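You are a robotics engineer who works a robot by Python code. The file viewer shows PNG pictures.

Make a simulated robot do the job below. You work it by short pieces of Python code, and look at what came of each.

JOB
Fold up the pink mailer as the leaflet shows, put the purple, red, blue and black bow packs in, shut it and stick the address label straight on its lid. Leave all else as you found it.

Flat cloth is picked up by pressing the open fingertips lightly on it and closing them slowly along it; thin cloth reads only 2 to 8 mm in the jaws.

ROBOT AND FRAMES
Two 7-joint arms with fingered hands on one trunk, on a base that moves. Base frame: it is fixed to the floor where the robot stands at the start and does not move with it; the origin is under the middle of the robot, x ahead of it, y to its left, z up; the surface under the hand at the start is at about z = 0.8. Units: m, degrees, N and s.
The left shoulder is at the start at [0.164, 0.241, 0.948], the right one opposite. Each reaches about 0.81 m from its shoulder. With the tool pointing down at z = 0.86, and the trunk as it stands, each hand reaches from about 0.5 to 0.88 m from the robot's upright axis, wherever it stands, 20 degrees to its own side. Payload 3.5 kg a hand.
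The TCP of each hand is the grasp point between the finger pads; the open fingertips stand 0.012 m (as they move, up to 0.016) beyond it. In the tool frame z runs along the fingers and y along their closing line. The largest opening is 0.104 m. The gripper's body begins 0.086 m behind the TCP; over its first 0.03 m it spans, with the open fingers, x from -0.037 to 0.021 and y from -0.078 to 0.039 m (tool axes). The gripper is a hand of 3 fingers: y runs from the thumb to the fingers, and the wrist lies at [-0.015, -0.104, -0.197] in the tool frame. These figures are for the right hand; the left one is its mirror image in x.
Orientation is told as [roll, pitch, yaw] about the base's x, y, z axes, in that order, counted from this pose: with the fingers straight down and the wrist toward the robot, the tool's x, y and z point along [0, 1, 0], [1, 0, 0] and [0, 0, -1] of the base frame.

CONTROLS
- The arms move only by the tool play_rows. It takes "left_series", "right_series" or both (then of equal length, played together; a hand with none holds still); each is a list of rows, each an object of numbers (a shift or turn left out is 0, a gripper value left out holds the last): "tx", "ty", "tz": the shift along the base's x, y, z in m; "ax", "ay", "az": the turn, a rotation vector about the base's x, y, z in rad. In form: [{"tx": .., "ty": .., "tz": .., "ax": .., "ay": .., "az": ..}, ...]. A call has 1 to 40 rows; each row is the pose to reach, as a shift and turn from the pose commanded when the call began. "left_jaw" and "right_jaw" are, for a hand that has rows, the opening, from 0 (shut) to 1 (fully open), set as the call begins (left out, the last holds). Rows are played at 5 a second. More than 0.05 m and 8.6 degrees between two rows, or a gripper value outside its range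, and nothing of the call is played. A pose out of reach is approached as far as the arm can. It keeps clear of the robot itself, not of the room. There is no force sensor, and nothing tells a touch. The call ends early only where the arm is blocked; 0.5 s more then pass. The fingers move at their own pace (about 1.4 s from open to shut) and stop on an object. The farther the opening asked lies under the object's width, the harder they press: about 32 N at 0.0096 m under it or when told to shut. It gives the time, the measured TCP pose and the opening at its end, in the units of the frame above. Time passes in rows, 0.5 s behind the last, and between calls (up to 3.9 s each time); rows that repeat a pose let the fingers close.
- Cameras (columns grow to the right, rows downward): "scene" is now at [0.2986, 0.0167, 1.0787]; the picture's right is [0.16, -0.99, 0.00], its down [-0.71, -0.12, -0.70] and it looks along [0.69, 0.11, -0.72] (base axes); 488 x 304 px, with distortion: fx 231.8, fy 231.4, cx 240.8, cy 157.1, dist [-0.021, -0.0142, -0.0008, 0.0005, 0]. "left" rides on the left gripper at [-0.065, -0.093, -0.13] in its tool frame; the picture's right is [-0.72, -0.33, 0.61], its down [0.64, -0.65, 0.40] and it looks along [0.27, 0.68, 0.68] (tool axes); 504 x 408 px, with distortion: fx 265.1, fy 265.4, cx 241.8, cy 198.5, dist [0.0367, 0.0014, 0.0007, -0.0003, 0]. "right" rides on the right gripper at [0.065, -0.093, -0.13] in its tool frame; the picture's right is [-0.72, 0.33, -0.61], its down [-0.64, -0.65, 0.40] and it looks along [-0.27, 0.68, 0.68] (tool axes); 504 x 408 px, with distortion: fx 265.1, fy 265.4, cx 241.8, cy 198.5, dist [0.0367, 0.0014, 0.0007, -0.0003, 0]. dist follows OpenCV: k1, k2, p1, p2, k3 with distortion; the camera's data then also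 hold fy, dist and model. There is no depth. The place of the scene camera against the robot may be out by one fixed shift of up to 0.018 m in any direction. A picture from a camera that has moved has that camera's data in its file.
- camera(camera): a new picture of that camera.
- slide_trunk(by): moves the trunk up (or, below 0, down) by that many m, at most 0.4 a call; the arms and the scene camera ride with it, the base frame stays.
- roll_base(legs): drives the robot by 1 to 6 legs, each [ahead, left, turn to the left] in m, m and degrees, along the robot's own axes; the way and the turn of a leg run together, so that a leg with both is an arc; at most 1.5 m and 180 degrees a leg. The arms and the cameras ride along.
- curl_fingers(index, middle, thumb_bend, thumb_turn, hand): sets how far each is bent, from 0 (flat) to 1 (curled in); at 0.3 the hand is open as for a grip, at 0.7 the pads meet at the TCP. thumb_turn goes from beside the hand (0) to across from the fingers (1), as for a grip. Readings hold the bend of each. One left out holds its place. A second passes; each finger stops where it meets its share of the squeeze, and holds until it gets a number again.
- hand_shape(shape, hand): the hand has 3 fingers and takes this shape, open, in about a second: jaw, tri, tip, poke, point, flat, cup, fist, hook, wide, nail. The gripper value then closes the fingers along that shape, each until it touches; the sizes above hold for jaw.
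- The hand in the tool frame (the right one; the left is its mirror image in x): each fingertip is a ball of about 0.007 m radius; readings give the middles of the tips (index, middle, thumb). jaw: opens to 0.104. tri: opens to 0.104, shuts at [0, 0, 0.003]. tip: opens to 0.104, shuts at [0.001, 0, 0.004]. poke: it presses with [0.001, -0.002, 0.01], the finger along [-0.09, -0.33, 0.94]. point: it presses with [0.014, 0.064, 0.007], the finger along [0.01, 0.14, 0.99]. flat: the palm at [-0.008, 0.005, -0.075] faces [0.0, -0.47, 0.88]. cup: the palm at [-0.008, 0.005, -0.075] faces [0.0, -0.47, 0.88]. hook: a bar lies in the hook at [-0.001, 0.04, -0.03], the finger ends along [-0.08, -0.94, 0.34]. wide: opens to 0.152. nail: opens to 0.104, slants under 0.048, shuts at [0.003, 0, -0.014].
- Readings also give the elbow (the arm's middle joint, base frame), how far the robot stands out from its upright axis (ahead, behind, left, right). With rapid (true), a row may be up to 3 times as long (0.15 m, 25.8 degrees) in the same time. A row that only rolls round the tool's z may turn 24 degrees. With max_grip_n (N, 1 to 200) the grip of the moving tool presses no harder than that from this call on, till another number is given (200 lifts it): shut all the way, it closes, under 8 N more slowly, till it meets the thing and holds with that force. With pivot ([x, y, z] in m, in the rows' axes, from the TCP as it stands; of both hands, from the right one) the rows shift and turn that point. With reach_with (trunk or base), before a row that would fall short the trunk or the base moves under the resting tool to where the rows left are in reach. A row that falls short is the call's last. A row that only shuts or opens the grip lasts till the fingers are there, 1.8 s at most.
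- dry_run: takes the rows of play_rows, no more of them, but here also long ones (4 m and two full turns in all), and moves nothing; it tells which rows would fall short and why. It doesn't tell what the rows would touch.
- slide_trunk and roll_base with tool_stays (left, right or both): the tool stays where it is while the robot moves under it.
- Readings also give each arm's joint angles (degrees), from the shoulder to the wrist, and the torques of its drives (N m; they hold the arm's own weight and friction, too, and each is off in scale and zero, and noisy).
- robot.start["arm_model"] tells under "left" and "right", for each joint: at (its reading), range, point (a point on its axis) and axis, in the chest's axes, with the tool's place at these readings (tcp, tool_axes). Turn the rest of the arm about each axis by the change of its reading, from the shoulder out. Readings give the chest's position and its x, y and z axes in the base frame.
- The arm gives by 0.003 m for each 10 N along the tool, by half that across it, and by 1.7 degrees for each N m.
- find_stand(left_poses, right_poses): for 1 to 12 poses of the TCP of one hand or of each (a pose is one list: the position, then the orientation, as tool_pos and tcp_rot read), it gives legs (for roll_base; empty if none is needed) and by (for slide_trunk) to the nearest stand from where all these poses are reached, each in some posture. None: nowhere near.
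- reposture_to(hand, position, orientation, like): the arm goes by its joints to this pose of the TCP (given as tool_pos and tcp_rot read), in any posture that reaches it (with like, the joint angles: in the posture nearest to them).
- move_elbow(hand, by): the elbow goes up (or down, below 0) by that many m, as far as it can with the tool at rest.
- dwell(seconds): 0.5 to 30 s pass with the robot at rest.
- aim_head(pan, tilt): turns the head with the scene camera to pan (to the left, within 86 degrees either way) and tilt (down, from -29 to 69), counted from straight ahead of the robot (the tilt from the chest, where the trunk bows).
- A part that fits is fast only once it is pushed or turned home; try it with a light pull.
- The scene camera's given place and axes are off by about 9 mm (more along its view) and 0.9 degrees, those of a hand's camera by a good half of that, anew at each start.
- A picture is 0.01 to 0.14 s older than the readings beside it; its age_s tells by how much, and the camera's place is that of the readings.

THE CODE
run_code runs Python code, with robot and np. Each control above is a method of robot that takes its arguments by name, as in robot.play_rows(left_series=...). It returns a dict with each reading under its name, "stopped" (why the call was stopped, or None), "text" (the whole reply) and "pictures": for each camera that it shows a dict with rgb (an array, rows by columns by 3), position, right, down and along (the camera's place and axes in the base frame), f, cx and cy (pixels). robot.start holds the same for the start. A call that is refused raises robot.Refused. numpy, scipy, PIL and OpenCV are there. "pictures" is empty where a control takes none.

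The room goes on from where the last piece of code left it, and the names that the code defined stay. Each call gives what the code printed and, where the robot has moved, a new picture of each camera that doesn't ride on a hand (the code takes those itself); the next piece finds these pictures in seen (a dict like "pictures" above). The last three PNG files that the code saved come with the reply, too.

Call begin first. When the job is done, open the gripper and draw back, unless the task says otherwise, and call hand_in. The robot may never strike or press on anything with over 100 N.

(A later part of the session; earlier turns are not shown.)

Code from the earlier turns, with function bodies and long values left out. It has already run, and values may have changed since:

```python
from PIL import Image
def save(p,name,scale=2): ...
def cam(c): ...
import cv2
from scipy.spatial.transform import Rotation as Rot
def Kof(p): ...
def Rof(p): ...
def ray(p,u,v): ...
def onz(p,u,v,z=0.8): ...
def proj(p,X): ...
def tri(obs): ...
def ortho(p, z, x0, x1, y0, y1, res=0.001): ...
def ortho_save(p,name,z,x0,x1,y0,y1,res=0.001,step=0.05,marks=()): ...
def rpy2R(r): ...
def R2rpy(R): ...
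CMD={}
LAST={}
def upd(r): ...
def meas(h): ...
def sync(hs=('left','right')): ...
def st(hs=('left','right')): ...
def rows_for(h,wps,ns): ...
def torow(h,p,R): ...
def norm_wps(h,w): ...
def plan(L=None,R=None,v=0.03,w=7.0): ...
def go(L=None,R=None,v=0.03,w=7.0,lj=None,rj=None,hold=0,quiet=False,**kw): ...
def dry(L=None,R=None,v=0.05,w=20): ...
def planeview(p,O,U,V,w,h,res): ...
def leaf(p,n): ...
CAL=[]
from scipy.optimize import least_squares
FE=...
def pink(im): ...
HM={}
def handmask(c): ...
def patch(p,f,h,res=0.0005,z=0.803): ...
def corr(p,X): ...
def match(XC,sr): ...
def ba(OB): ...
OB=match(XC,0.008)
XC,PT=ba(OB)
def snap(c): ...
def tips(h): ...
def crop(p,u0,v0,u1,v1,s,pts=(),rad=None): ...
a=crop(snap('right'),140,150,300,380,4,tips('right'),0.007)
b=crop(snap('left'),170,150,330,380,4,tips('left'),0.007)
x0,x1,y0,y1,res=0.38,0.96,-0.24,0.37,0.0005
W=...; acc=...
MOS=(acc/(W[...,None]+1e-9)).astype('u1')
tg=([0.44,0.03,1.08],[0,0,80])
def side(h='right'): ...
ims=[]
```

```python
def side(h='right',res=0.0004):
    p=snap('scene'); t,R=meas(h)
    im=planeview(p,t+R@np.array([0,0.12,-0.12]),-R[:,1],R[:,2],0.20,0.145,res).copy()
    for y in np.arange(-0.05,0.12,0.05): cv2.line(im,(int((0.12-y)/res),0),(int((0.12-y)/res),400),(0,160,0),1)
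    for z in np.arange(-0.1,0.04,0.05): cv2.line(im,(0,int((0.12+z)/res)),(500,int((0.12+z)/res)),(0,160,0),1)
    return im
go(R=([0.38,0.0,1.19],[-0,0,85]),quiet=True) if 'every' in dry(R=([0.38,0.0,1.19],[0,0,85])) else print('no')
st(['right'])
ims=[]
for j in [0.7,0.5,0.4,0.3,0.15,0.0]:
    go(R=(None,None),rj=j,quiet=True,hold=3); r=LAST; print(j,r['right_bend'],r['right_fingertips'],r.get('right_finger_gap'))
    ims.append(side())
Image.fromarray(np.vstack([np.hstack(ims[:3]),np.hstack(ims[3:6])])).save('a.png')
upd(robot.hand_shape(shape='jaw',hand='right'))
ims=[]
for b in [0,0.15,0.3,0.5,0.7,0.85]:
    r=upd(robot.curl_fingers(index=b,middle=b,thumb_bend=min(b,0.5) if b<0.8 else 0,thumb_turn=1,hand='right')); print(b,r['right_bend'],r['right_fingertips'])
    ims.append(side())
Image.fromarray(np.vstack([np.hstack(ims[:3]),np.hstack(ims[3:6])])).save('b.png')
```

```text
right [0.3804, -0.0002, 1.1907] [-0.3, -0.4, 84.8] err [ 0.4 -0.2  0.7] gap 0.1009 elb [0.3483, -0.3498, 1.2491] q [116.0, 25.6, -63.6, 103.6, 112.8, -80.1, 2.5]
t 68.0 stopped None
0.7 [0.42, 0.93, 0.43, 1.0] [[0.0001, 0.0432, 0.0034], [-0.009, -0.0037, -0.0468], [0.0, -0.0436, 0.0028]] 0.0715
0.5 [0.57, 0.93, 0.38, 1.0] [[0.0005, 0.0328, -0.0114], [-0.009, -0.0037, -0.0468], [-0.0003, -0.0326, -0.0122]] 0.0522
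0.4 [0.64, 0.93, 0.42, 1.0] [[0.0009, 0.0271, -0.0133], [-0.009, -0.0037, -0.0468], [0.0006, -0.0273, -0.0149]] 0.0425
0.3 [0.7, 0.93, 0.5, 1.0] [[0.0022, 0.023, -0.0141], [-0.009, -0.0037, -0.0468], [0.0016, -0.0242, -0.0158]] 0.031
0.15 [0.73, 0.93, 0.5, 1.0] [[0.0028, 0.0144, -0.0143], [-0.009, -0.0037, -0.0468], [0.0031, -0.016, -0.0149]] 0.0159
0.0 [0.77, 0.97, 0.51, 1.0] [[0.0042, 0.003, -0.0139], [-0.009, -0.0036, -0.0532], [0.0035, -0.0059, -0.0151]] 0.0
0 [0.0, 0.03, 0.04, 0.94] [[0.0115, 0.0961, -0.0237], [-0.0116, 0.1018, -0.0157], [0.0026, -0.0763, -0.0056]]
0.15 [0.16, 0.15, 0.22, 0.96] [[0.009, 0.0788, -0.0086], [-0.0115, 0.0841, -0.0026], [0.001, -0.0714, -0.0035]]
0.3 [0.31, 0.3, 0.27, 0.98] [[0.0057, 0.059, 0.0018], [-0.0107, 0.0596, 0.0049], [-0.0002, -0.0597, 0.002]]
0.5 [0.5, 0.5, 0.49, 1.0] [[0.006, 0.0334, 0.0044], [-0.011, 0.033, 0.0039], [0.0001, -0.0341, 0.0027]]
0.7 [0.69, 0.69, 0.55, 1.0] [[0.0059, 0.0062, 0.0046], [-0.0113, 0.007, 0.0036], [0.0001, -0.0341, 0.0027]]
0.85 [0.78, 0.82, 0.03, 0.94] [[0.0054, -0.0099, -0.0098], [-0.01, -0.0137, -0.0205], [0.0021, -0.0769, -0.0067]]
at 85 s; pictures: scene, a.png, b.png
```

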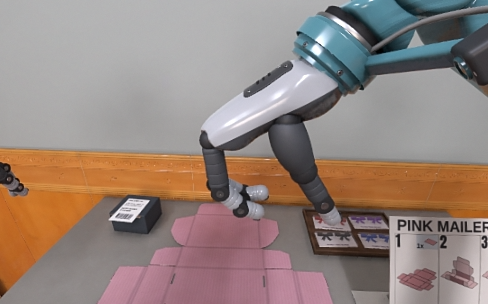

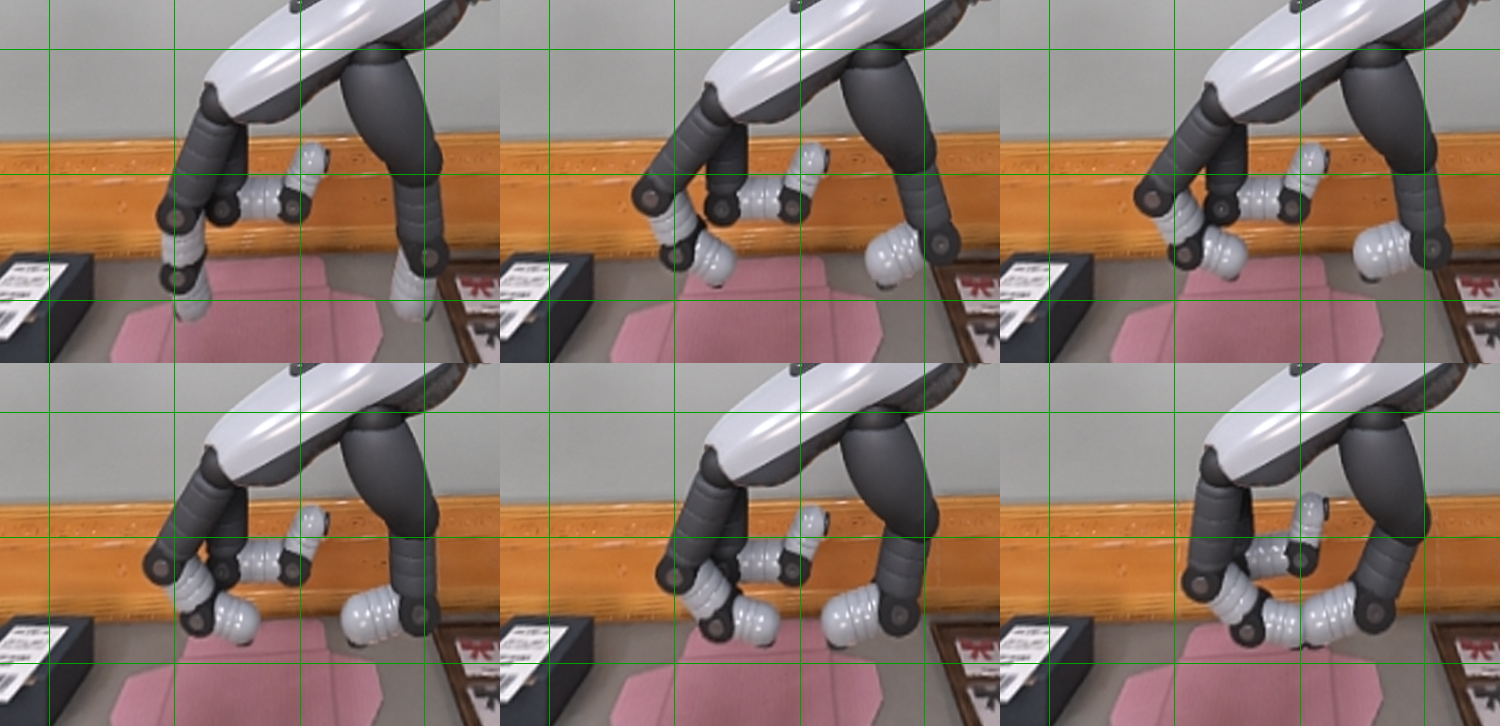

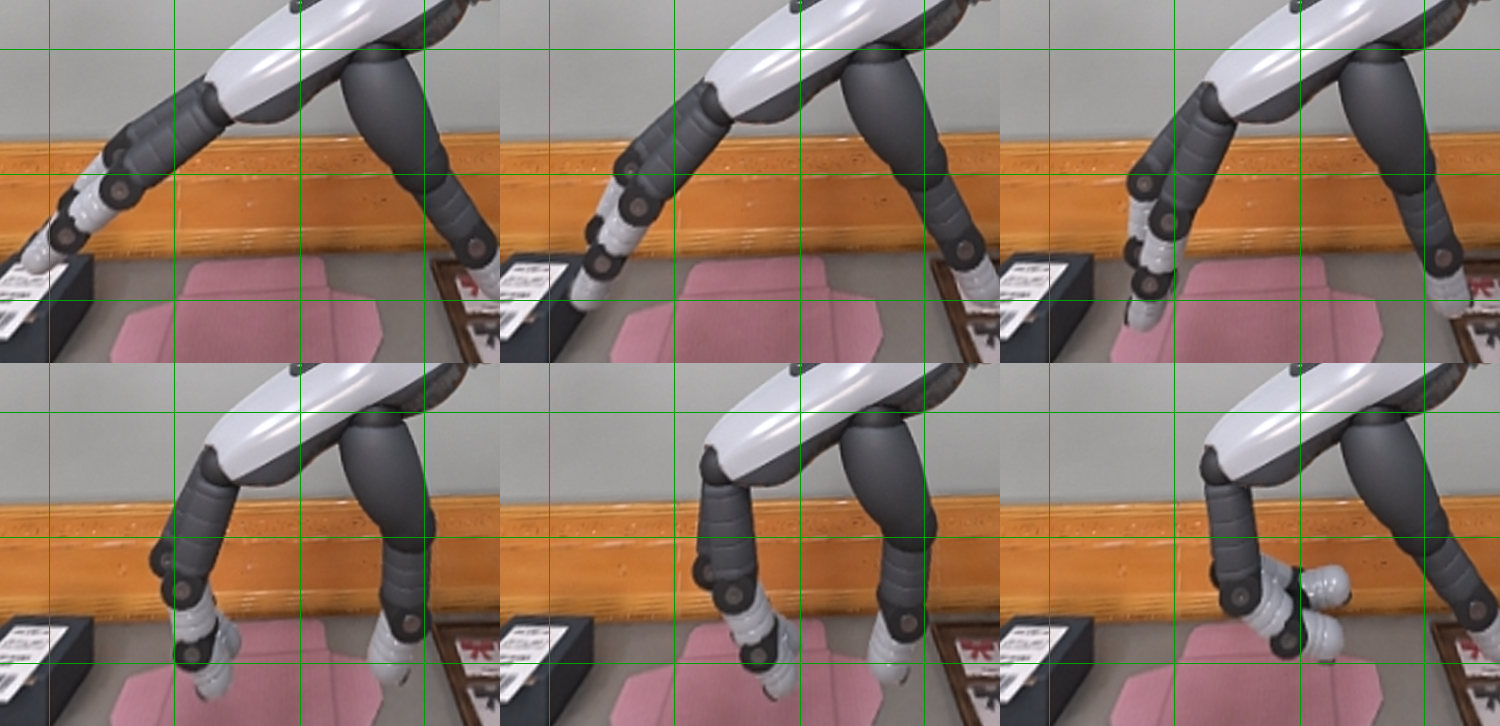

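```python
upd(robot.hand_shape(shape='jaw',hand='right'))
go(R=([0.45,-0.15,1.05],[0,-5,30]),quiet=True)
upd(robot.aim_head(pan=8,tilt=50))
path=[([0.55,0.2,1.0],[0,0,-60]),([0.59,0.12,0.85],[0,0,-80])]
print(dry(L=path))
go(L=path,lj=0.4)
def tq(h): return np.array(LAST[h+'_joint torques'])
def probe(h,d,n,pr=True):
    for i in range(n):
        a={h[0].upper():(CMD[h][0]+np.array(d),None)}
        go(**a,quiet=True)
        if pr: print(np.round(CMD[h][0],4),np.round((meas(h)[0]-CMD[h][0])*1000,1),LAST[h+'_tcp_rot'],tq(h),np.round(tips(h)[:,2],4),np.round(np.array(LAST[h+'_fingertips'])[[0,2],1:].ravel()*1000,1))
go(L=([0.59,0.12,0.826],None),v=0.01)
probe('left',[0,0,-0.0015],10)
```

```text
every row is in reach
left [0.589, 0.12, 0.8518] [-0.2, 0.3, -80.2] err [-1.   0.   1.8] gap 0.0403 elb [0.3442, 0.3591, 1.0668] q [79.1, 28.6, -73.5, 65.9, 99.5, -63.7, -52.3]
t 93.2 stopped None
left [0.5891, 0.119, 0.8273] [-0.2, 0.3, -80.2] err [-0.9 -1.   1.3] gap 0.0403 elb [0.3426, 0.3546, 1.0554] q [76.9, 27.4, -73.3, 63.1, 99.1, -62.3, -55.0]
t 94.1 stopped None
[0.59   0.12   0.8245] [-1.1  0.8  2.4] [-0.2, 0.3, -80.2] [13.65  0.43  5.51  1.94  0.49  0.36 -0.02] [0.8232 0.8227 0.8247] [ 26.6   3.6 -28.4   2.4]
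[0.59  0.12  0.823] [0.1 0.4 2.6] [-0.2, 0.3, -80.2] [13.02  0.41  5.51  1.84  0.49  0.39 -0.04] [0.8219 0.8214 0.8234] [ 26.6   3.6 -28.4   2.4]
[0.59   0.12   0.8215] [0.1 1.5 2.3] [-0.2, 0.3, -80.2] [13.25  0.53  5.36  1.99  0.5   0.35 -0.03] [0.8201 0.8196 0.8216] [ 26.6   3.6 -28.4   2.4]
[0.59 0.12 0.82] [ 0.  -0.6  2.3] [-0.2, 0.3, -80.2] [13.34  0.29  5.43  2.14  0.48  0.36 -0.03] [0.8186 0.8181 0.8201] [ 26.6   3.6 -28.4   2.4]
[0.59   0.12   0.8185] [0.1 0.1 2. ] [-0.2, 0.3, -80.2] [13.07  0.47  5.51  2.    0.47  0.36 -0.03] [0.8168 0.8163 0.8183] [ 26.6   3.6 -28.4   2.4]
[0.59  0.12  0.817] [0.4 0.3 2.4] [-0.2, 0.3, -80.2] [13.18  0.37  5.41  2.14  0.48  0.37 -0.01] [0.8157 0.8152 0.8172] [ 26.6   3.6 -28.4   2.4]
[0.59   0.12   0.8155] [0.1 0.1 1.5] [-0.2, 0.3, -80.2] [13.32  0.41  5.27  2.03  0.5   0.35 -0.01] [0.8133 0.8128 0.8148] [ 26.6   3.6 -28.4   2.4]
[0.59  0.12  0.814] [-1.2  1.6  1.3] [-0.2, 0.3, -80.2] [13.52  0.35  5.28  2.06  0.48  0.35 -0.02] [0.8116 0.8111 0.8131] [ 26.6   3.6 -28.4   2.4]
[0.59   0.12   0.8125] [-0.8  1.3  2.8] [-0.2, 0.3, -80.2] [13.43  0.46  5.43  2.11  0.47  0.29 -0.02] [0.8116 0.8111 0.8131] [ 26.6   3.6 -28.4   2.4]
[0.59  0.12  0.811] [-0.8  1.   4. ] [-0.2, 0.2, -80.2] [11.88  0.44  4.45  1.59  0.27  0.18 -0.06] [0.8113 0.8105 0.812 ] [ 26.6   3.6 -29.2   3.1]
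at 99 s; pictures: scene
```

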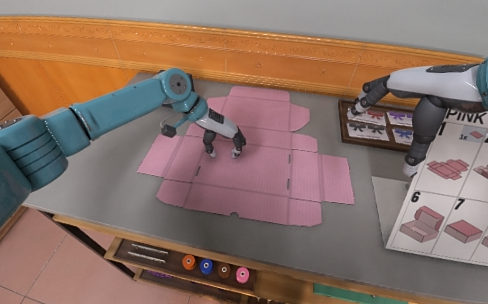

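```python
AM=robot.start['arm_model']
LOG=[]
def upd(r):
    LAST.clear(); LAST.update({k:v for k,v in r.items() if k!='pictures'}); LOG.append(dict(LAST)); return r
def fk(h,q,rd=None):
    rd=rd or LAST
    m=AM[h]; Rr=np.array(rd['chest axes']).T; t=np.array(rd['chest position'],float)
    pts=[];axs=[];Rs=[]
    for j in range(7):
        p=np.array(m['point'][j]);a=np.array(m['axis'][j]);a=a/np.linalg.norm(a)
        pts.append(Rr@p+t);axs.append(Rr@a)
        Q=Rot.from_rotvec(a*np.radians(q[j]-m['at'][j])).as_matrix()
        t=t+Rr@(p-Q@p);Rr=Rr@Q;Rs.append(Rr)
    return Rr@np.array(m['tcp'])+t,Rr@np.array(m['tool_axes']).T,np.array(pts),np.array(axs),Rs
for h in('left','right'):
    p,R,pts,axs,_=fk(h,LAST[h+'_joint angles']); print(p,meas(h)[0],R2rpy(R),LAST[h+'_tcp_rot']); print(pts)
def jac(h,at=None):
    p,R,pts,axs,_=fk(h,LAST[h+'_joint angles']); at=p if at is None else at
    return np.cross(axs,at-pts)
SIG=np.array([0.2,0.12,0.1,0.08,0.02,0.02,0.015])
def dforce(h,t0,at=None):
    J=jac(h,at); return -np.linalg.lstsq(J/SIG[:,None],(tq(h)-t0)/SIG,rcond=None)[0]
print(dforce('left',np.array([13.3,0.4,5.35,2.08,0.48,0.35,-0.02])))
```

```text
[0.5905 0.1207 0.8142] [0.5892 0.121  0.815 ] [ -0.1137   0.202  -80.0554] [-0.2, 0.2, -80.2]
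[[0.0798 0.1735 1.1557]
 [0.0798 0.2405 1.1557]
 [0.1537 0.2811 1.1228]
 [0.3406 0.3515 1.0486]
 [0.429  0.3269 1.0297]
 [0.5879 0.2256 1.0118]
 [0.5935 0.1931 0.9678]]
[ 0.4496 -0.1512  1.0494] [ 0.4498 -0.1513  1.0505] [-0.0966 -5.2149 30.0864] [-0.1, -5.2, 30.1]
[[ 0.0798 -0.1735  1.1557]
 [ 0.0798 -0.2405  1.1557]
 [ 0.1269 -0.3176  1.1597]
 [ 0.26   -0.4831  1.1777]
 [ 0.3075 -0.4058  1.2011]
 [ 0.3515 -0.2251  1.2365]
 [ 0.3835 -0.2067  1.1957]]
[ 0.1707 -0.0331  2.7202]
at 99 s; pictures: none, as the robot has not moved
```

```python
go(L=([0.57,0.2,0.98],[0,0,-60]),quiet=True)
rng=np.random.default_rng(0)
FREE=[]
LEAF_A=np.array([0.535,-0.268,1.06]);LEAF_B=np.array([0.51,-0.69,1.06]);LEAF_C=np.array([0.39,-0.264,0.8])
def leafdist():
    p,R,pts,_,_=fk('right',LAST['right_joint angles'])
    arm=np.concatenate([np.linspace(a,b,8) for a,b in zip(np.vstack([pts[1:],p])[:-1],np.vstack([pts[1:],p])[1:])])
    g=np.array([LEAF_A+(LEAF_B-LEAF_A)*s+(LEAF_C-LEAF_A)*t for s in np.linspace(0,1,15) for t in np.linspace(0,1,12)])
    return np.min(np.linalg.norm(arm[:,None]-g[None],axis=2))
ds=[]
for k in range(26):
    for tr in range(6):
        tl=([rng.uniform(0.48,0.68),rng.uniform(0.17,0.27),rng.uniform(0.95,1.05)],[rng.uniform(-15,15),rng.uniform(-35,12),rng.uniform(-90,0)])
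        trr=([rng.uniform(0.48,0.66),rng.uniform(-0.06,0.0),rng.uniform(0.98,1.06)],[rng.uniform(-10,10),rng.uniform(-30,12),rng.uniform(0,60)])
        if 'every row' in dry(L=tl,R=trr): break
    else: continue
    if not go(L=tl,R=trr,v=0.04,quiet=True): break
    FREE.append(dict(LAST)); ds.append(round(leafdist(),3))
    if ds[-1]<0.10: break
print(ds)
def greg(h,rd):
    p,R,pts,axs,Rs=fk(h,rd[h+'_joint angles'],rd); Y=np.zeros((7,28)); g=np.array([0,0,9.81])
    for j in range(7):
        w=np.cross(g,axs[j])
        for l in range(j,7):
            Y[j,4*l]=w@(pts[l]-pts[j]); Y[j,4*l+1:4*l+4]=w@Rs[l]
    return Y
GM={}
def fitg(h,data):
    Y=np.array([greg(h,d) for d in data]);T=np.array([d[h+'_joint torques'] for d in data])
    def res(x): return np.concatenate([(((Y@x[:28])*(1+x[28:35])+x[35:]-T)/SIG).ravel(),x[:28]/np.tile([3,.3,.3,.3],7),x[28:35]/0.05,x[35:]/(SIG*3)])
    s=least_squares(res,np.zeros(42),loss='soft_l1',f_scale=1.5); GM[h]=s.x
    print(h,'resid',(s.fun[:T.size].reshape(T.shape)*SIG).std(0),'scale',s.x[28:35])
for h in('left','right'): fitg(h,FREE)
def tres(h): x=GM[h]; return tq(h)-((greg(h,LAST)@x[:28])*(1+x[28:35])+x[35:])
```

```text
[np.float64(0.171), np.float64(0.168), np.float64(0.143), np.float64(0.129), np.float64(0.173), np.float64(0.174), np.float64(0.143), np.float64(0.113), np.float64(0.214), np.float64(0.135), np.float64(0.169), np.float64(0.187), np.float64(0.167), np.float64(0.173), np.float64(0.181), np.float64(0.181), np.float64(0.188), np.float64(0.212), np.float64(0.156), np.float64(0.148), np.float64(0.142), np.float64(0.141), np.float64(0.142), np.float64(0.2), np.float64(0.213), np.float64(0.117)]
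left resid [0.3423 0.3473 0.229  0.2274 0.0788 0.068  0.0454] scale [-0.0171 -0.0128 -0.0751  0.2257  0.0263  0.0122 -0.0623]
right resid [0.4133 0.3318 0.1826 0.2353 0.0655 0.0534 0.0401] scale [ 0.0307  0.071  -0.0525 -0.0448  0.0268 -0.0059 -0.019 ]
at 153 s; pictures: scene
```

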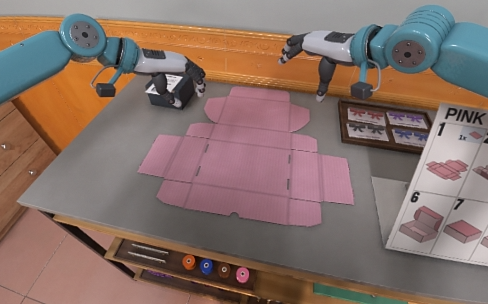

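```python
SIG=np.array([0.38,0.34,0.2,0.23,0.07,0.06,0.045])
def force(h,at=None):
    J=jac(h,at); return -np.linalg.lstsq(J/SIG[:,None],tres(h)/SIG,rcond=None)[0]
def st(hs=('left','right')):
    for h in hs:
        print(h,LAST[h+'_tool_pos'],LAST[h+'_tcp_rot'],'err',np.round((meas(h)[0]-CMD[h][0])*1000,1),'F',np.round(force(h),1),'gap',LAST.get(h+'_finger_gap'),'q',np.round(LAST[h+'_joint angles']).astype(int),('leaf %.2f'%leafdist()) if h=='right' else '')
    if LAST['stopped']: print('stopped',LAST['stopped'])
def probe(h,d,n,fmax=None,ax=None):
    for i in range(n):
        ok=go(**{h[0].upper():(CMD[h][0]+np.array(d),None)},quiet=True)
        F=force(h)
        print(np.round(CMD[h][0],4),np.round((meas(h)[0]-CMD[h][0])*1000,1),'F',np.round(F,1),'idx',np.round(tips(h)[0],4),'th',np.round(tips(h)[2],4))
        u=np.array(d)/np.linalg.norm(d)
        if not ok or (fmax and -F@u>fmax): return True
    return False
go(L=[([0.59,0.14,0.88],[0,0,-80]),([0.59,0.125,0.82],[0,0,-80])])
probe('left',[0,0,-0.002],7,4)
upd(robot.hand_shape(shape='nail',hand='right'))
path=[([0.46,-0.04,0.92],[0,-5,10]),([0.42,0.0,0.83],[0,-5,0])]
t=dry(R=path);print(t)
if 'every' in t: go(R=path,rj=0.4)
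print(tips('right'))
```

```text
left [0.5914, 0.1263, 0.8212] [0.0, 0.3, -80.0] err [1.4 1.3 1.2] F [-0.4  0.1  0.7] gap 0.0413 q [ 79  28 -80  62 104 -59 -57] 
[0.59  0.125 0.818] [-0.3  1.3 -0.1] F [-0.3  0.3  0.8] idx [0.5891 0.0977 0.8138] th [0.585  0.1551 0.815 ]
[0.59  0.125 0.816] [-0.6  0.9  2.5] F [-0.2  0.4  0.9] idx [0.5888 0.0973 0.8144] th [0.5847 0.1547 0.8156]
[0.59  0.125 0.814] [-0.2  1.   1.1] F [-0.4  0.5  0.7] idx [0.5892 0.0974 0.811 ] th [0.5851 0.1548 0.8122]
[0.59  0.125 0.812] [0.3 1.2 3.8] F [0.8 0.2 3.1] idx [0.5897 0.0976 0.8117] th [0.5856 0.155  0.8128]
[0.59  0.125 0.81 ] [0.4 1.  5.6] F [0.  0.4 5.6] idx [0.5899 0.0974 0.8116] th [0.5856 0.1548 0.8126]
every row is in reach
right [0.4182, 0.0016, 0.8304] [0.0, -5.5, 0.1] err [-1.8  1.6  0.4] F [-1.2 -0.1  2.2] gap 0.0414 q [  78   14 -100  119   24 -100  105] leaf 0.15
[[ 0.4436  0.0026  0.8471]
 [ 0.4094 -0.0076  0.8766]
 [ 0.3889  0.0026  0.8423]]
at 161 s; pictures: scene
```

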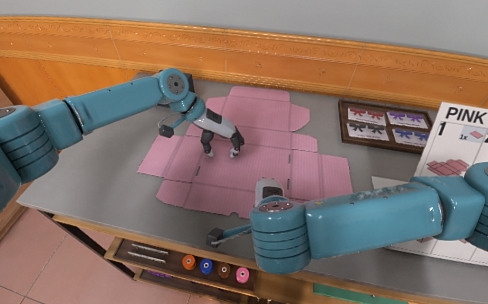

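```python
go(R=([0.425,0.0,0.808],None),v=0.01)
probe('right',[0,0,-0.0015],10,4.0)
save(snap('right'),'a.png',2)
```

```text
right [0.4246, -0.0008, 0.8084] [0.0, -5.4, 0.2] err [-0.4 -0.8  0.4] F [-0.9  0.   0.9] gap 0.0414 q [  76   14 -102  116   21  -97  105] leaf 0.14
[0.425  0.     0.8065] [-1.9 -1.8  1.6] F [-0.5  0.4  0.7] idx [ 0.4485 -0.0007  0.8248] th [ 0.3938 -0.0008  0.8201]
[0.425 0.    0.805] [-0.4 -1.3  1.5] F [-1.  -0.1  1.4] idx [ 0.45   -0.0002  0.8232] th [ 0.3953 -0.0003  0.8185]
[0.425  0.     0.8035] [-0.7  0.1 -0.4] F [-0.4  0.7  0.4] idx [0.4497 0.0012 0.8198] th [0.395  0.0011 0.8151]
[0.425 0.    0.802] [-0.3 -0.5  1. ] F [-1.6 -0.1  2.1] idx [0.4501 0.0006 0.8197] th [0.3954 0.0005 0.815 ]
[0.425  0.     0.8005] [1.1 0.3 1.1] F [-0.6  0.2  0.7] idx [0.4515 0.0014 0.8183] th [0.3968 0.0013 0.8136]
[0.425 0.    0.799] [-1.   0.3 -0.2] F [-0.5  0.3  0.7] idx [0.4494 0.0014 0.8155] th [0.3947 0.0013 0.8108]
[0.425  0.     0.7975] [ 0.  -0.3  1.3] F [-0.9  0.4  0.9] idx [0.4504 0.0008 0.8155] th [0.3957 0.0007 0.8108]
[0.425 0.    0.796] [ 0.2 -0.6  0.4] F [-1.1 -0.2  1.6] idx [0.4506 0.0005 0.8131] th [0.3959 0.0004 0.8084]
[0.425  0.     0.7945] [ 0.5 -0.8  1. ] F [-1.3 -0.3  3.3] idx [0.4509 0.0003 0.8122] th [0.3962 0.0002 0.8075]
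[0.425 0.    0.793] [ 0.7 -0.7  2.2] F [-1.4 -0.4  5.4] idx [0.4511 0.0004 0.8119] th [ 0.3958 -0.0002  0.8076]
at 169 s; pictures: scene, a.png
```

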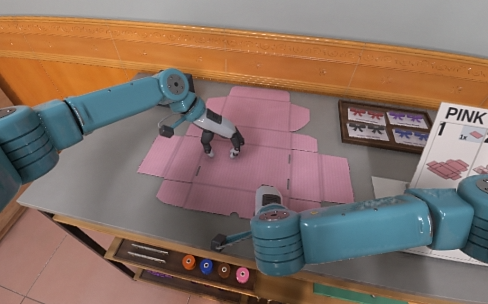

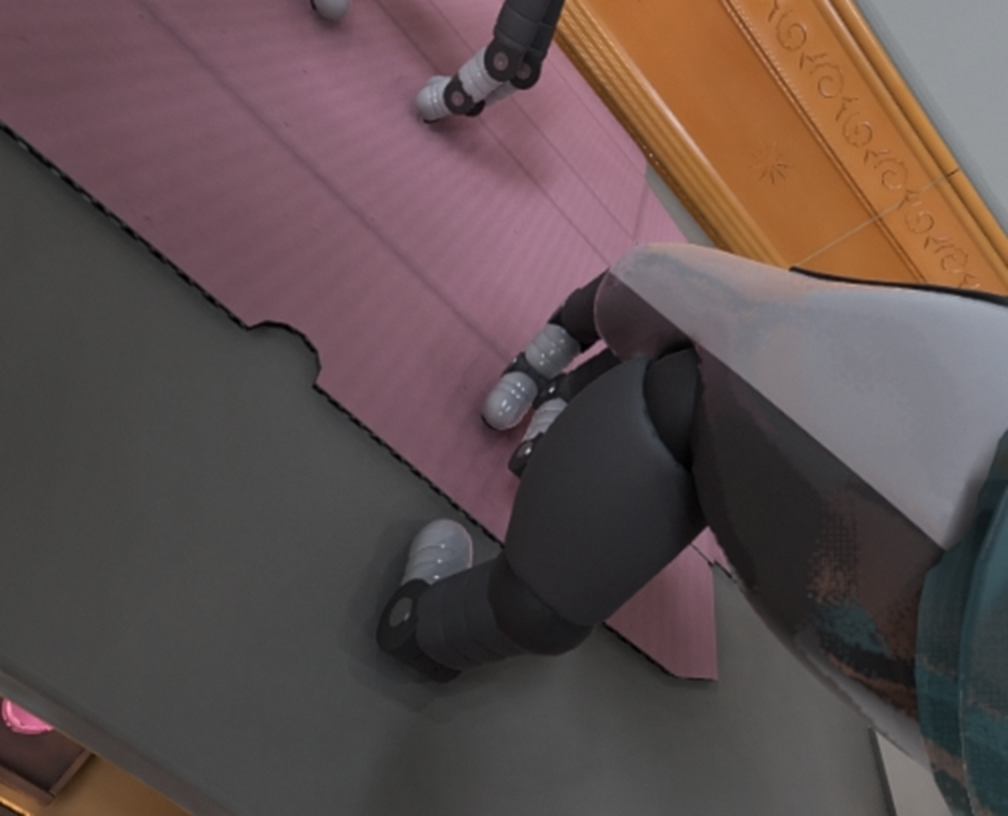

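```python
def ftip(h,i): return np.array(LAST[h+'_fingertips'][i])
def at(pt,rpy,off):
    R=rpy2R(rpy) if np.shape(rpy)==(3,) else np.array(rpy); return (np.array(pt,float)-R@np.array(off),R)
TH=ftip('right',2); print(TH)
go(R=at([0.396,0,0.812],[0,-9,0],TH),v=0.01)
probe('right',[0,0,-0.0015],6,2.2)
ims=[]
for k in range(6):
    probe('right',[0.003,0,0],1); ims.append(crop(snap('right'),170,190,310,330,3))
Image.fromarray(np.vstack([np.hstack(ims[:3]),np.hstack(ims[3:6])])).save('a.png'); st()
```

```text
[ 0.0006 -0.0286 -0.0152]
right [0.4268, -0.0017, 0.8023] [-0.1, -9.1, 0.2] err [ 0.2 -1.1  0.8] F [-0.6  0.6  0.3] gap 0.0416 q [  76   14 -105  116   16  -97  107] leaf 0.14
[ 0.4266 -0.0006  0.8   ] [ 0.1 -0.4 -0.1] F [-1.2 -0.2  1.3] idx [0.451  0.0001 0.8181] th [ 0.3961 -0.0005  0.8104]
[ 0.4266 -0.0006  0.7985] [-0.   0.5  0.8] F [-1.4  0.2  1.6] idx [0.4509 0.001  0.8175] th [0.396  0.0004 0.8098]
[ 0.4266 -0.0006  0.797 ] [-1.4  0.3  1.4] F [-1.3 -0.1  2.4] idx [0.4495 0.0008 0.8166] th [0.3946 0.0002 0.8089]
[ 0.4296 -0.0006  0.797 ] [ 0.1 -0.9  0.8] F [-0.7  0.9  2.6] idx [ 0.454  -0.0004  0.816 ] th [ 0.3991 -0.001   0.8083]
[ 0.4326 -0.0006  0.797 ] [-0.6 -0.7  0.8] F [-1.6  0.   1.6] idx [ 0.4563 -0.0002  0.816 ] th [ 0.4022 -0.0006  0.8085]
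[ 0.4356 -0.0006  0.797 ] [-0.9 -0.1  0.9] F [-0.8  0.4  0.6] idx [0.459  0.0004 0.8161] th [0.4038 0.0007 0.8091]
[ 0.4386 -0.0006  0.797 ] [-0.7 -0.5  1.6] F [-0.6  0.6  0.4] idx [0.4622 0.     0.8168] th [0.407  0.0003 0.8098]
[ 0.4416 -0.0006  0.797 ] [-0.9  0.2  1. ] F [-3.3  0.   1. ] idx [0.465  0.0007 0.8162] th [0.4092 0.0009 0.8071]
[ 0.4446 -0.0006  0.797 ] [-1.6 -0.9  1.1] F [-4.  -0.3  1.1] idx [ 0.4673 -0.0004  0.8163] th [ 0.412  -0.0007  0.8088]
left [0.5897, 0.1243, 0.8156] [0.2, 0.1, -79.9] err [-0.3 -0.7  5.6] F [ 0.8 -0.6  5.8] gap 0.045 q [ 79  28 -81  62 106 -57 -58] 
right [0.443, -0.0015, 0.7981] [-0.1, -9.0, 0.2] err [-1.6 -0.9  1.1] F [-4.  -0.3  1.1] gap 0.0426 q [  76   14 -104  113   16  -94  105] leaf 0.14
at 175 s; pictures: scene, a.png
```

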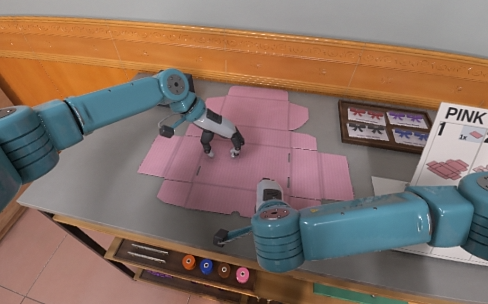

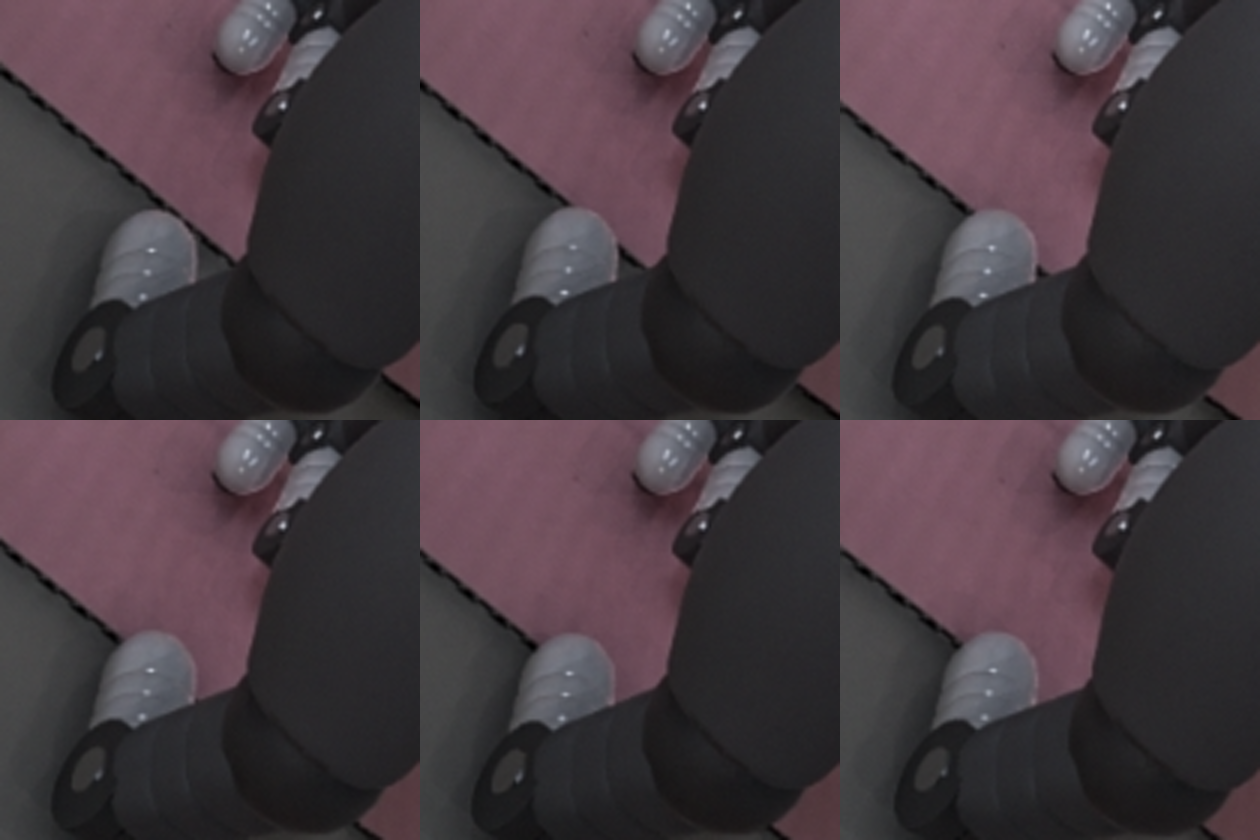

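```python
ims=[]
for k in range(6):
    probe('right',[0.0005,0,0.003],1); ims.append(crop(snap('right'),100,150,310,360,2))
Image.fromarray(np.vstack([np.hstack(ims[:3]),np.hstack(ims[3:6])])).save('a.png'); st()
save(snap('left'),'b.png',2)
```

```text
[ 0.4451 -0.0006  0.8   ] [-0.4  0.2  0. ] F [-3.7 -0.2  0.5] idx [0.469  0.0007 0.8182] th [0.4141 0.0015 0.81  ]
[ 0.4456 -0.0006  0.803 ] [0.1 0.1 0.8] F [-0.7  0.4  1. ] idx [0.47   0.0006 0.8221] th [0.4159 0.0012 0.8138]
[ 0.4461 -0.0006  0.806 ] [-1.6 -1.8  1.3] F [-0.2  0.7  0.1] idx [ 0.4688 -0.0013  0.8255] th [ 0.413  -0.0011  0.8177]
[ 0.4466 -0.0006  0.809 ] [-0.6 -0.9  0.7] F [-1.1  0.2  1. ] idx [ 0.4703 -0.0004  0.8279] th [ 0.4145 -0.0002  0.8201]
[ 0.4471 -0.0006  0.812 ] [-0.4 -0.1 -0.6] F [-1.3  0.1  1.3] idx [0.471  0.0004 0.8296] th [0.4152 0.0006 0.8218]
[ 0.4476 -0.0006  0.815 ] [-0.3 -0.5 -0.2] F [-1.3  0.   1.3] idx [0.4716 0.     0.833 ] th [0.4158 0.0002 0.8252]
left [0.5898, 0.1269, 0.8155] [0.1, 0.0, -79.9] err [-0.2  1.9  5.5] F [ 0.1 -0.4  5.9] gap 0.0434 q [ 80  28 -81  62 106 -58 -58] 
right [0.4473, -0.0011, 0.8148] [-0.1, -9.0, 0.2] err [-0.3 -0.5 -0.2] F [-1.3  0.   1.3] gap 0.0427 q [  78   14 -103  115   19  -95  105] leaf 0.14
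at 179 s; pictures: scene, a.png, b.png
```

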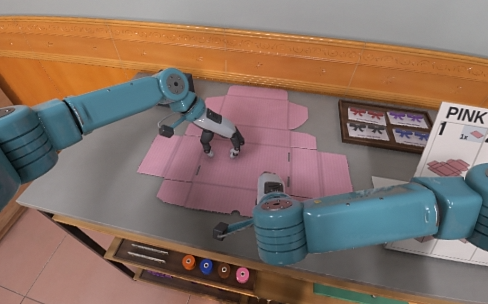

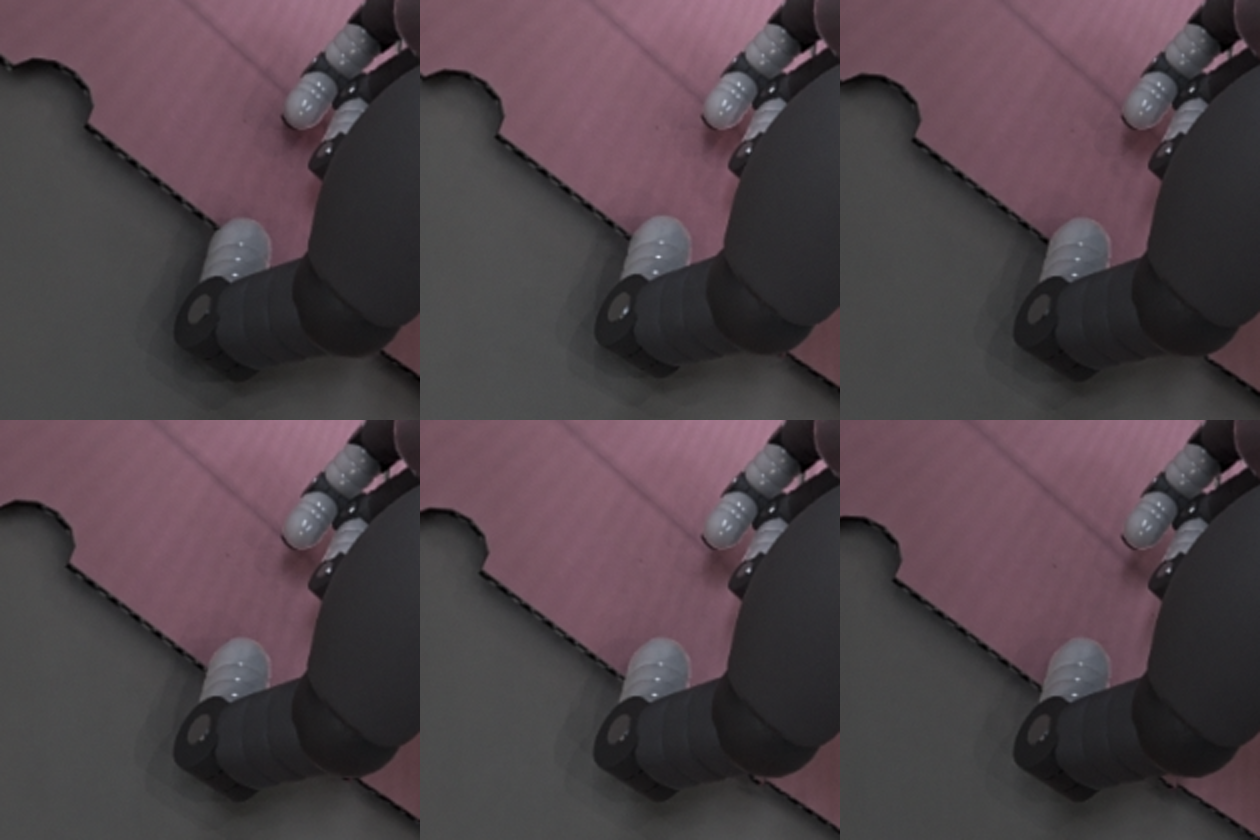

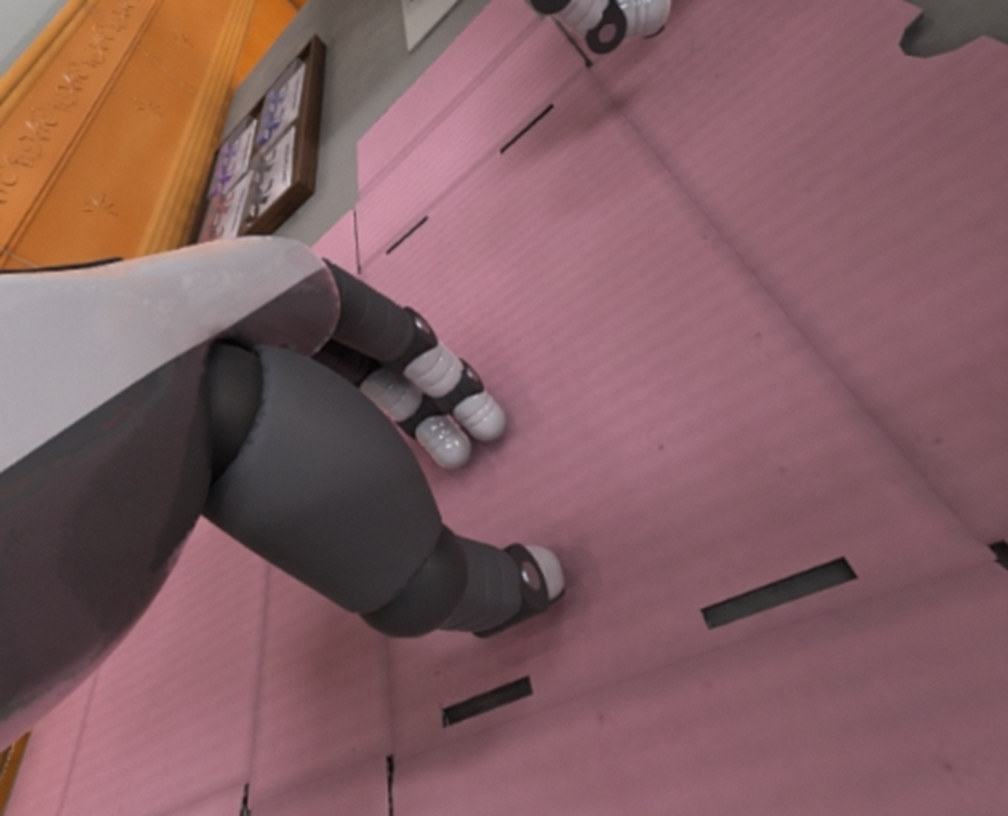

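```python
go(L=([0.58,0.14,0.9],None),R=([0.44,-0.01,0.9],None),quiet=True)
go(L=([0.52,0.3,1.02],[0,-5,-45]),R=([0.48,-0.12,1.04],[0,-5,30]),v=0.04)
def ba(OB,zt=0.8035):
    names=['scene','left','right']
    def res(x):
        X={c:x[6*k:6*k+6] for k,c in enumerate(names)}; pts=x[18:].reshape(-1,3)
        C=[corr(p,X) for p in CAL]; out=[]
        for i in range(len(C)):
            o=[(j,uv) for ii,j,uv in OB if ii==i]
            if o: out.append((proj(C[i],pts[[j for j,_ in o]])-np.array([uv for _,uv in o])).ravel())
        out.append(x[:18]/np.tile([0.005]*3+[0.01]*3,3)*1.0); out.append(((pts-[[f[0],f[1],zt] for f in FE])/[0.05,0.05,0.0005]).ravel())
        return np.concatenate(out)
    x0=np.concatenate([np.zeros(18),np.array([[f[0],f[1],zt] for f in FE]).ravel()])
    s=least_squares(res,x0,loss='soft_l1',x_scale=0.001)
    print('n',len(OB),'rms',np.sqrt(np.mean(s.fun[:2*len(OB)]**2)),'med',np.median(abs(s.fun[:2*len(OB)])))
    return {c:s.x[6*k:6*k+6] for k,c in enumerate(names)},s.x[18:].reshape(-1,3)
XC,PT=ba(OB)
for c in XC: print(c,XC[c][:3]*1000,np.degrees(XC[c][3:]))
print(PT[:4])
ctr=PT[:4].mean(0); dv=(PT[0]+PT[1]-PT[2]-PT[3])/2; yaw=np.arctan2(-dv[0],dv[1]); print(ctr,np.degrees(yaw),np.linalg.norm(dv))
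eu=np.array([np.cos(yaw),np.sin(yaw),0]);ev=np.array([-np.sin(yaw),np.cos(yaw),0])
acc=0;W=0;res=0.0005;O=ctr+eu*0.4+ev*0.3
for p0 in CAL:
    p=corr(p0,XC); im=planeview(p,O,-ev,-eu,0.6,0.58,res).astype('f4')
    q=dict(p); v=np.full(p['rgb'].shape,255,np.uint8); v[:3]=0;v[-3:]=0;v[:,:3]=0;v[:,-3:]=0
    if p['cam']!='scene': v[HM[p['cam']]>0]=0
    q['rgb']=v; ok=planeview(q,O,-ev,-eu,0.6,0.58,res)[...,0]>200
    A,B=np.meshgrid(np.arange(0,0.6,res),np.arange(0,0.58,res)); X=O-A[...,None]*ev-B[...,None]*eu
    d2=((X-p['position'])**2).sum(2); w=ok*((p['position'][2]-0.8)/d2**1.5)**4
    acc=acc+im*w[...,None];W=W+w
MOS=(acc/(W[...,None]+1e-9)).astype('u1'); Image.fromarray(MOS).save('a.png')
p=snap('scene'); ortho_save(p,'b.png',0.8005,0.2,1.0,-0.6,0.7)
```

```text
left [0.5192, 0.2992, 1.0232] [0.2, -4.6, -45.2] err [-0.8 -0.8  3.2] F [-0.1  0.4  0.2] gap 0.0418 q [ 95  72 -74 105 101 -61 -14] 
right [0.4802, -0.1207, 1.0404] [-0.1, -5.4, 30.0] err [ 0.2 -0.7  0.4] F [0.  0.1 0.1] gap 0.0427 q [101  50 -76 126  68 -72  49] leaf 0.15
n 221 rms 0.6182749673100069 med 0.36154791772117534
scene [-4.881   3.3518 -3.5818] [ 0.8996  0.2176 -0.4879]
left [-2.6266  2.6222 -0.7656] [-0.1771  0.2003 -0.244 ]
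right [ 8.35    5.1794 -4.8411] [ 0.0696  0.2079 -0.2356]
[[ 0.5994  0.1781  0.8035]
 [ 0.521   0.1804  0.8034]
 [ 0.5962 -0.0548  0.8037]
 [ 0.5143 -0.0519  0.8039]]
[0.5577 0.063  0.8036] -1.200043600220011 0.23267826918497475
at 183 s; pictures: scene, a.png, b.png
```

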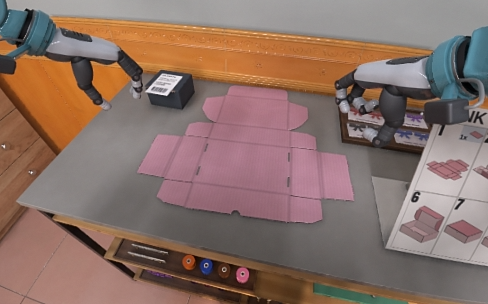

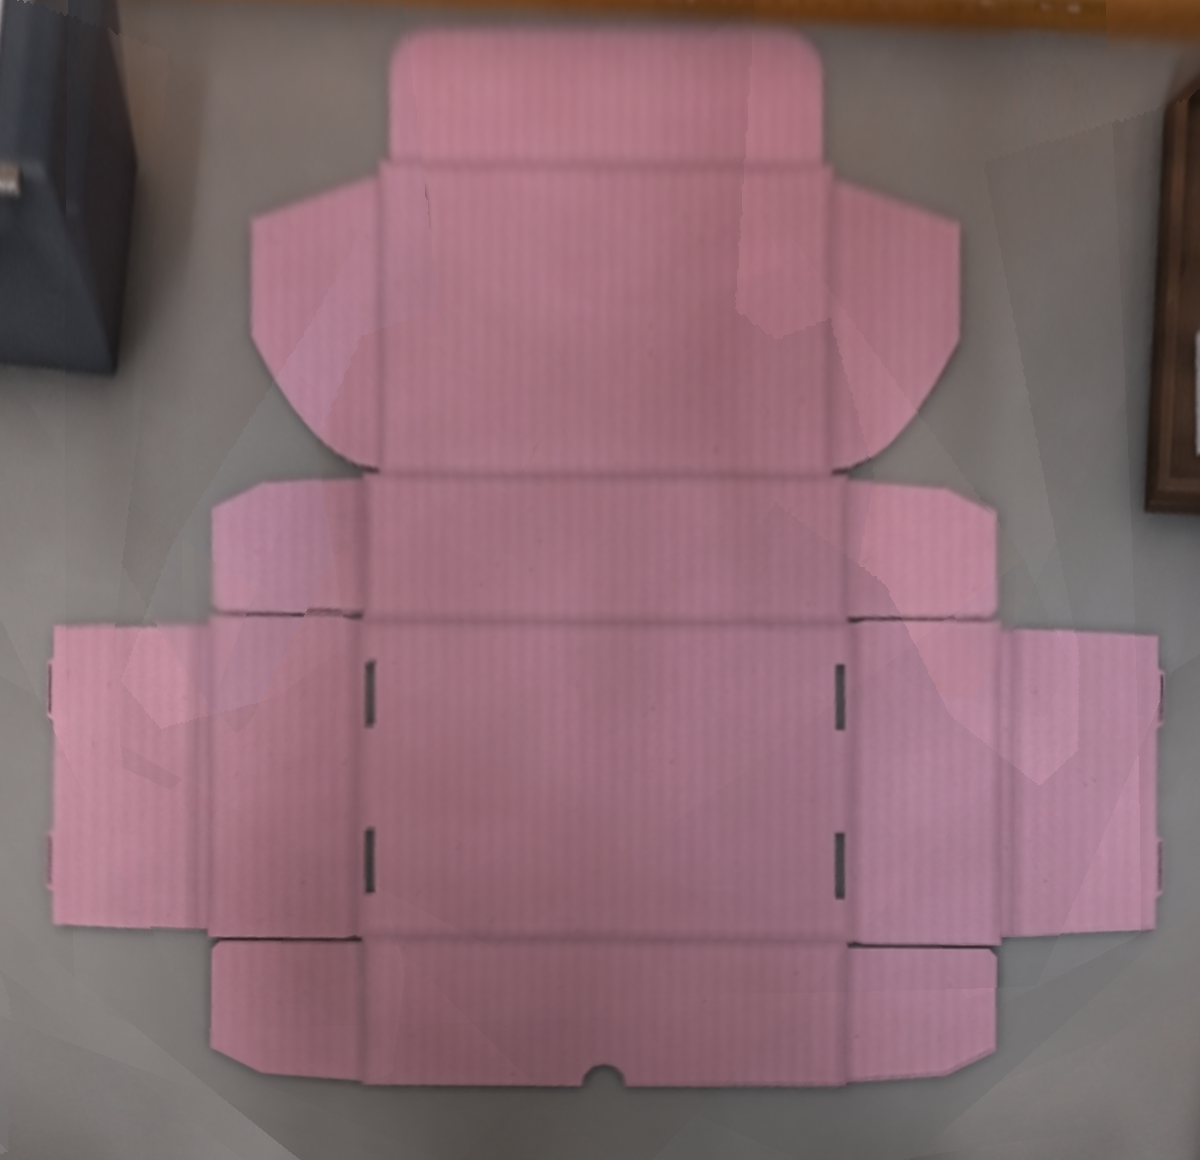

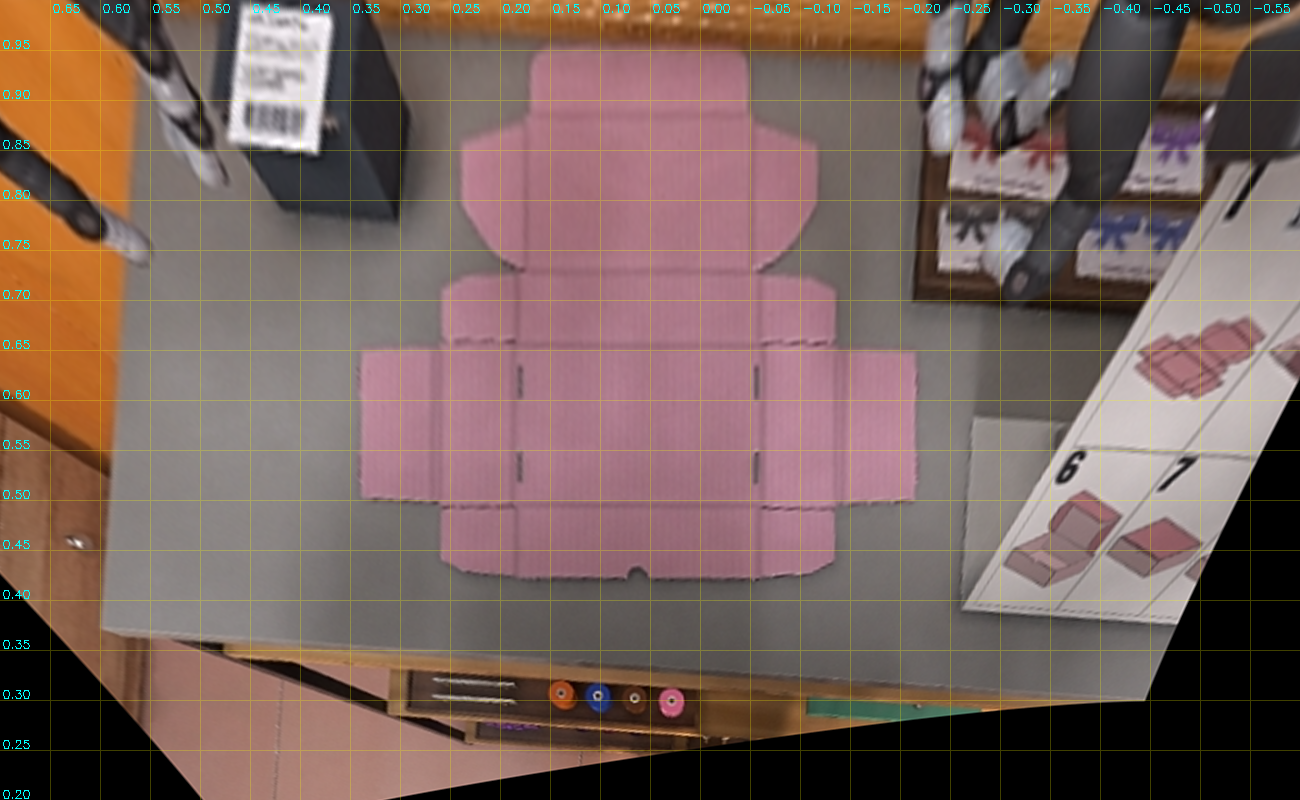

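```python
r=upd(robot.roll_base(legs=[[-0.13,0.06,0]])); sync(); print(r['robot x, y, heading'],r['stopped']); st()
upd(robot.hand_shape(shape='jaw',hand='right'))
upd(robot.aim_head(pan=0,tilt=45))
p=snap('scene'); ortho_save(p,'b.png',0.8005,0.2,1.0,-0.6,0.7)
print(dry(L=[([0.55,0.15,0.9],[0,-10,-45]),([0.55,0.15,0.815],[0,-5,-45]),([0.36,0.15,0.815],None)],R=[([0.55,-0.02,0.9],[0,-10,45]),([0.55,-0.02,0.815],[0,-5,45]),([0.36,-0.02,0.815],None)]))
```

```text
[-0.1314, 0.0605, 0.1] None
left [0.3908, 0.3598, 1.0231] [0.0, -4.6, -45.4] err [0. 0. 0.] F [-0.2  0.2 -0.3] gap 0.0418 q [ 95  72 -74 105 101 -61 -14] 
right [0.3529, -0.0599, 1.0408] [-0.1, -5.4, 30.0] err [0. 0. 0.] F [ 0.2  0.6 -0.6] gap 0.0427 q [101  50 -76 126  68 -72  49] leaf 0.25
every row is in reach
at 189 s; pictures: scene, b.png
```

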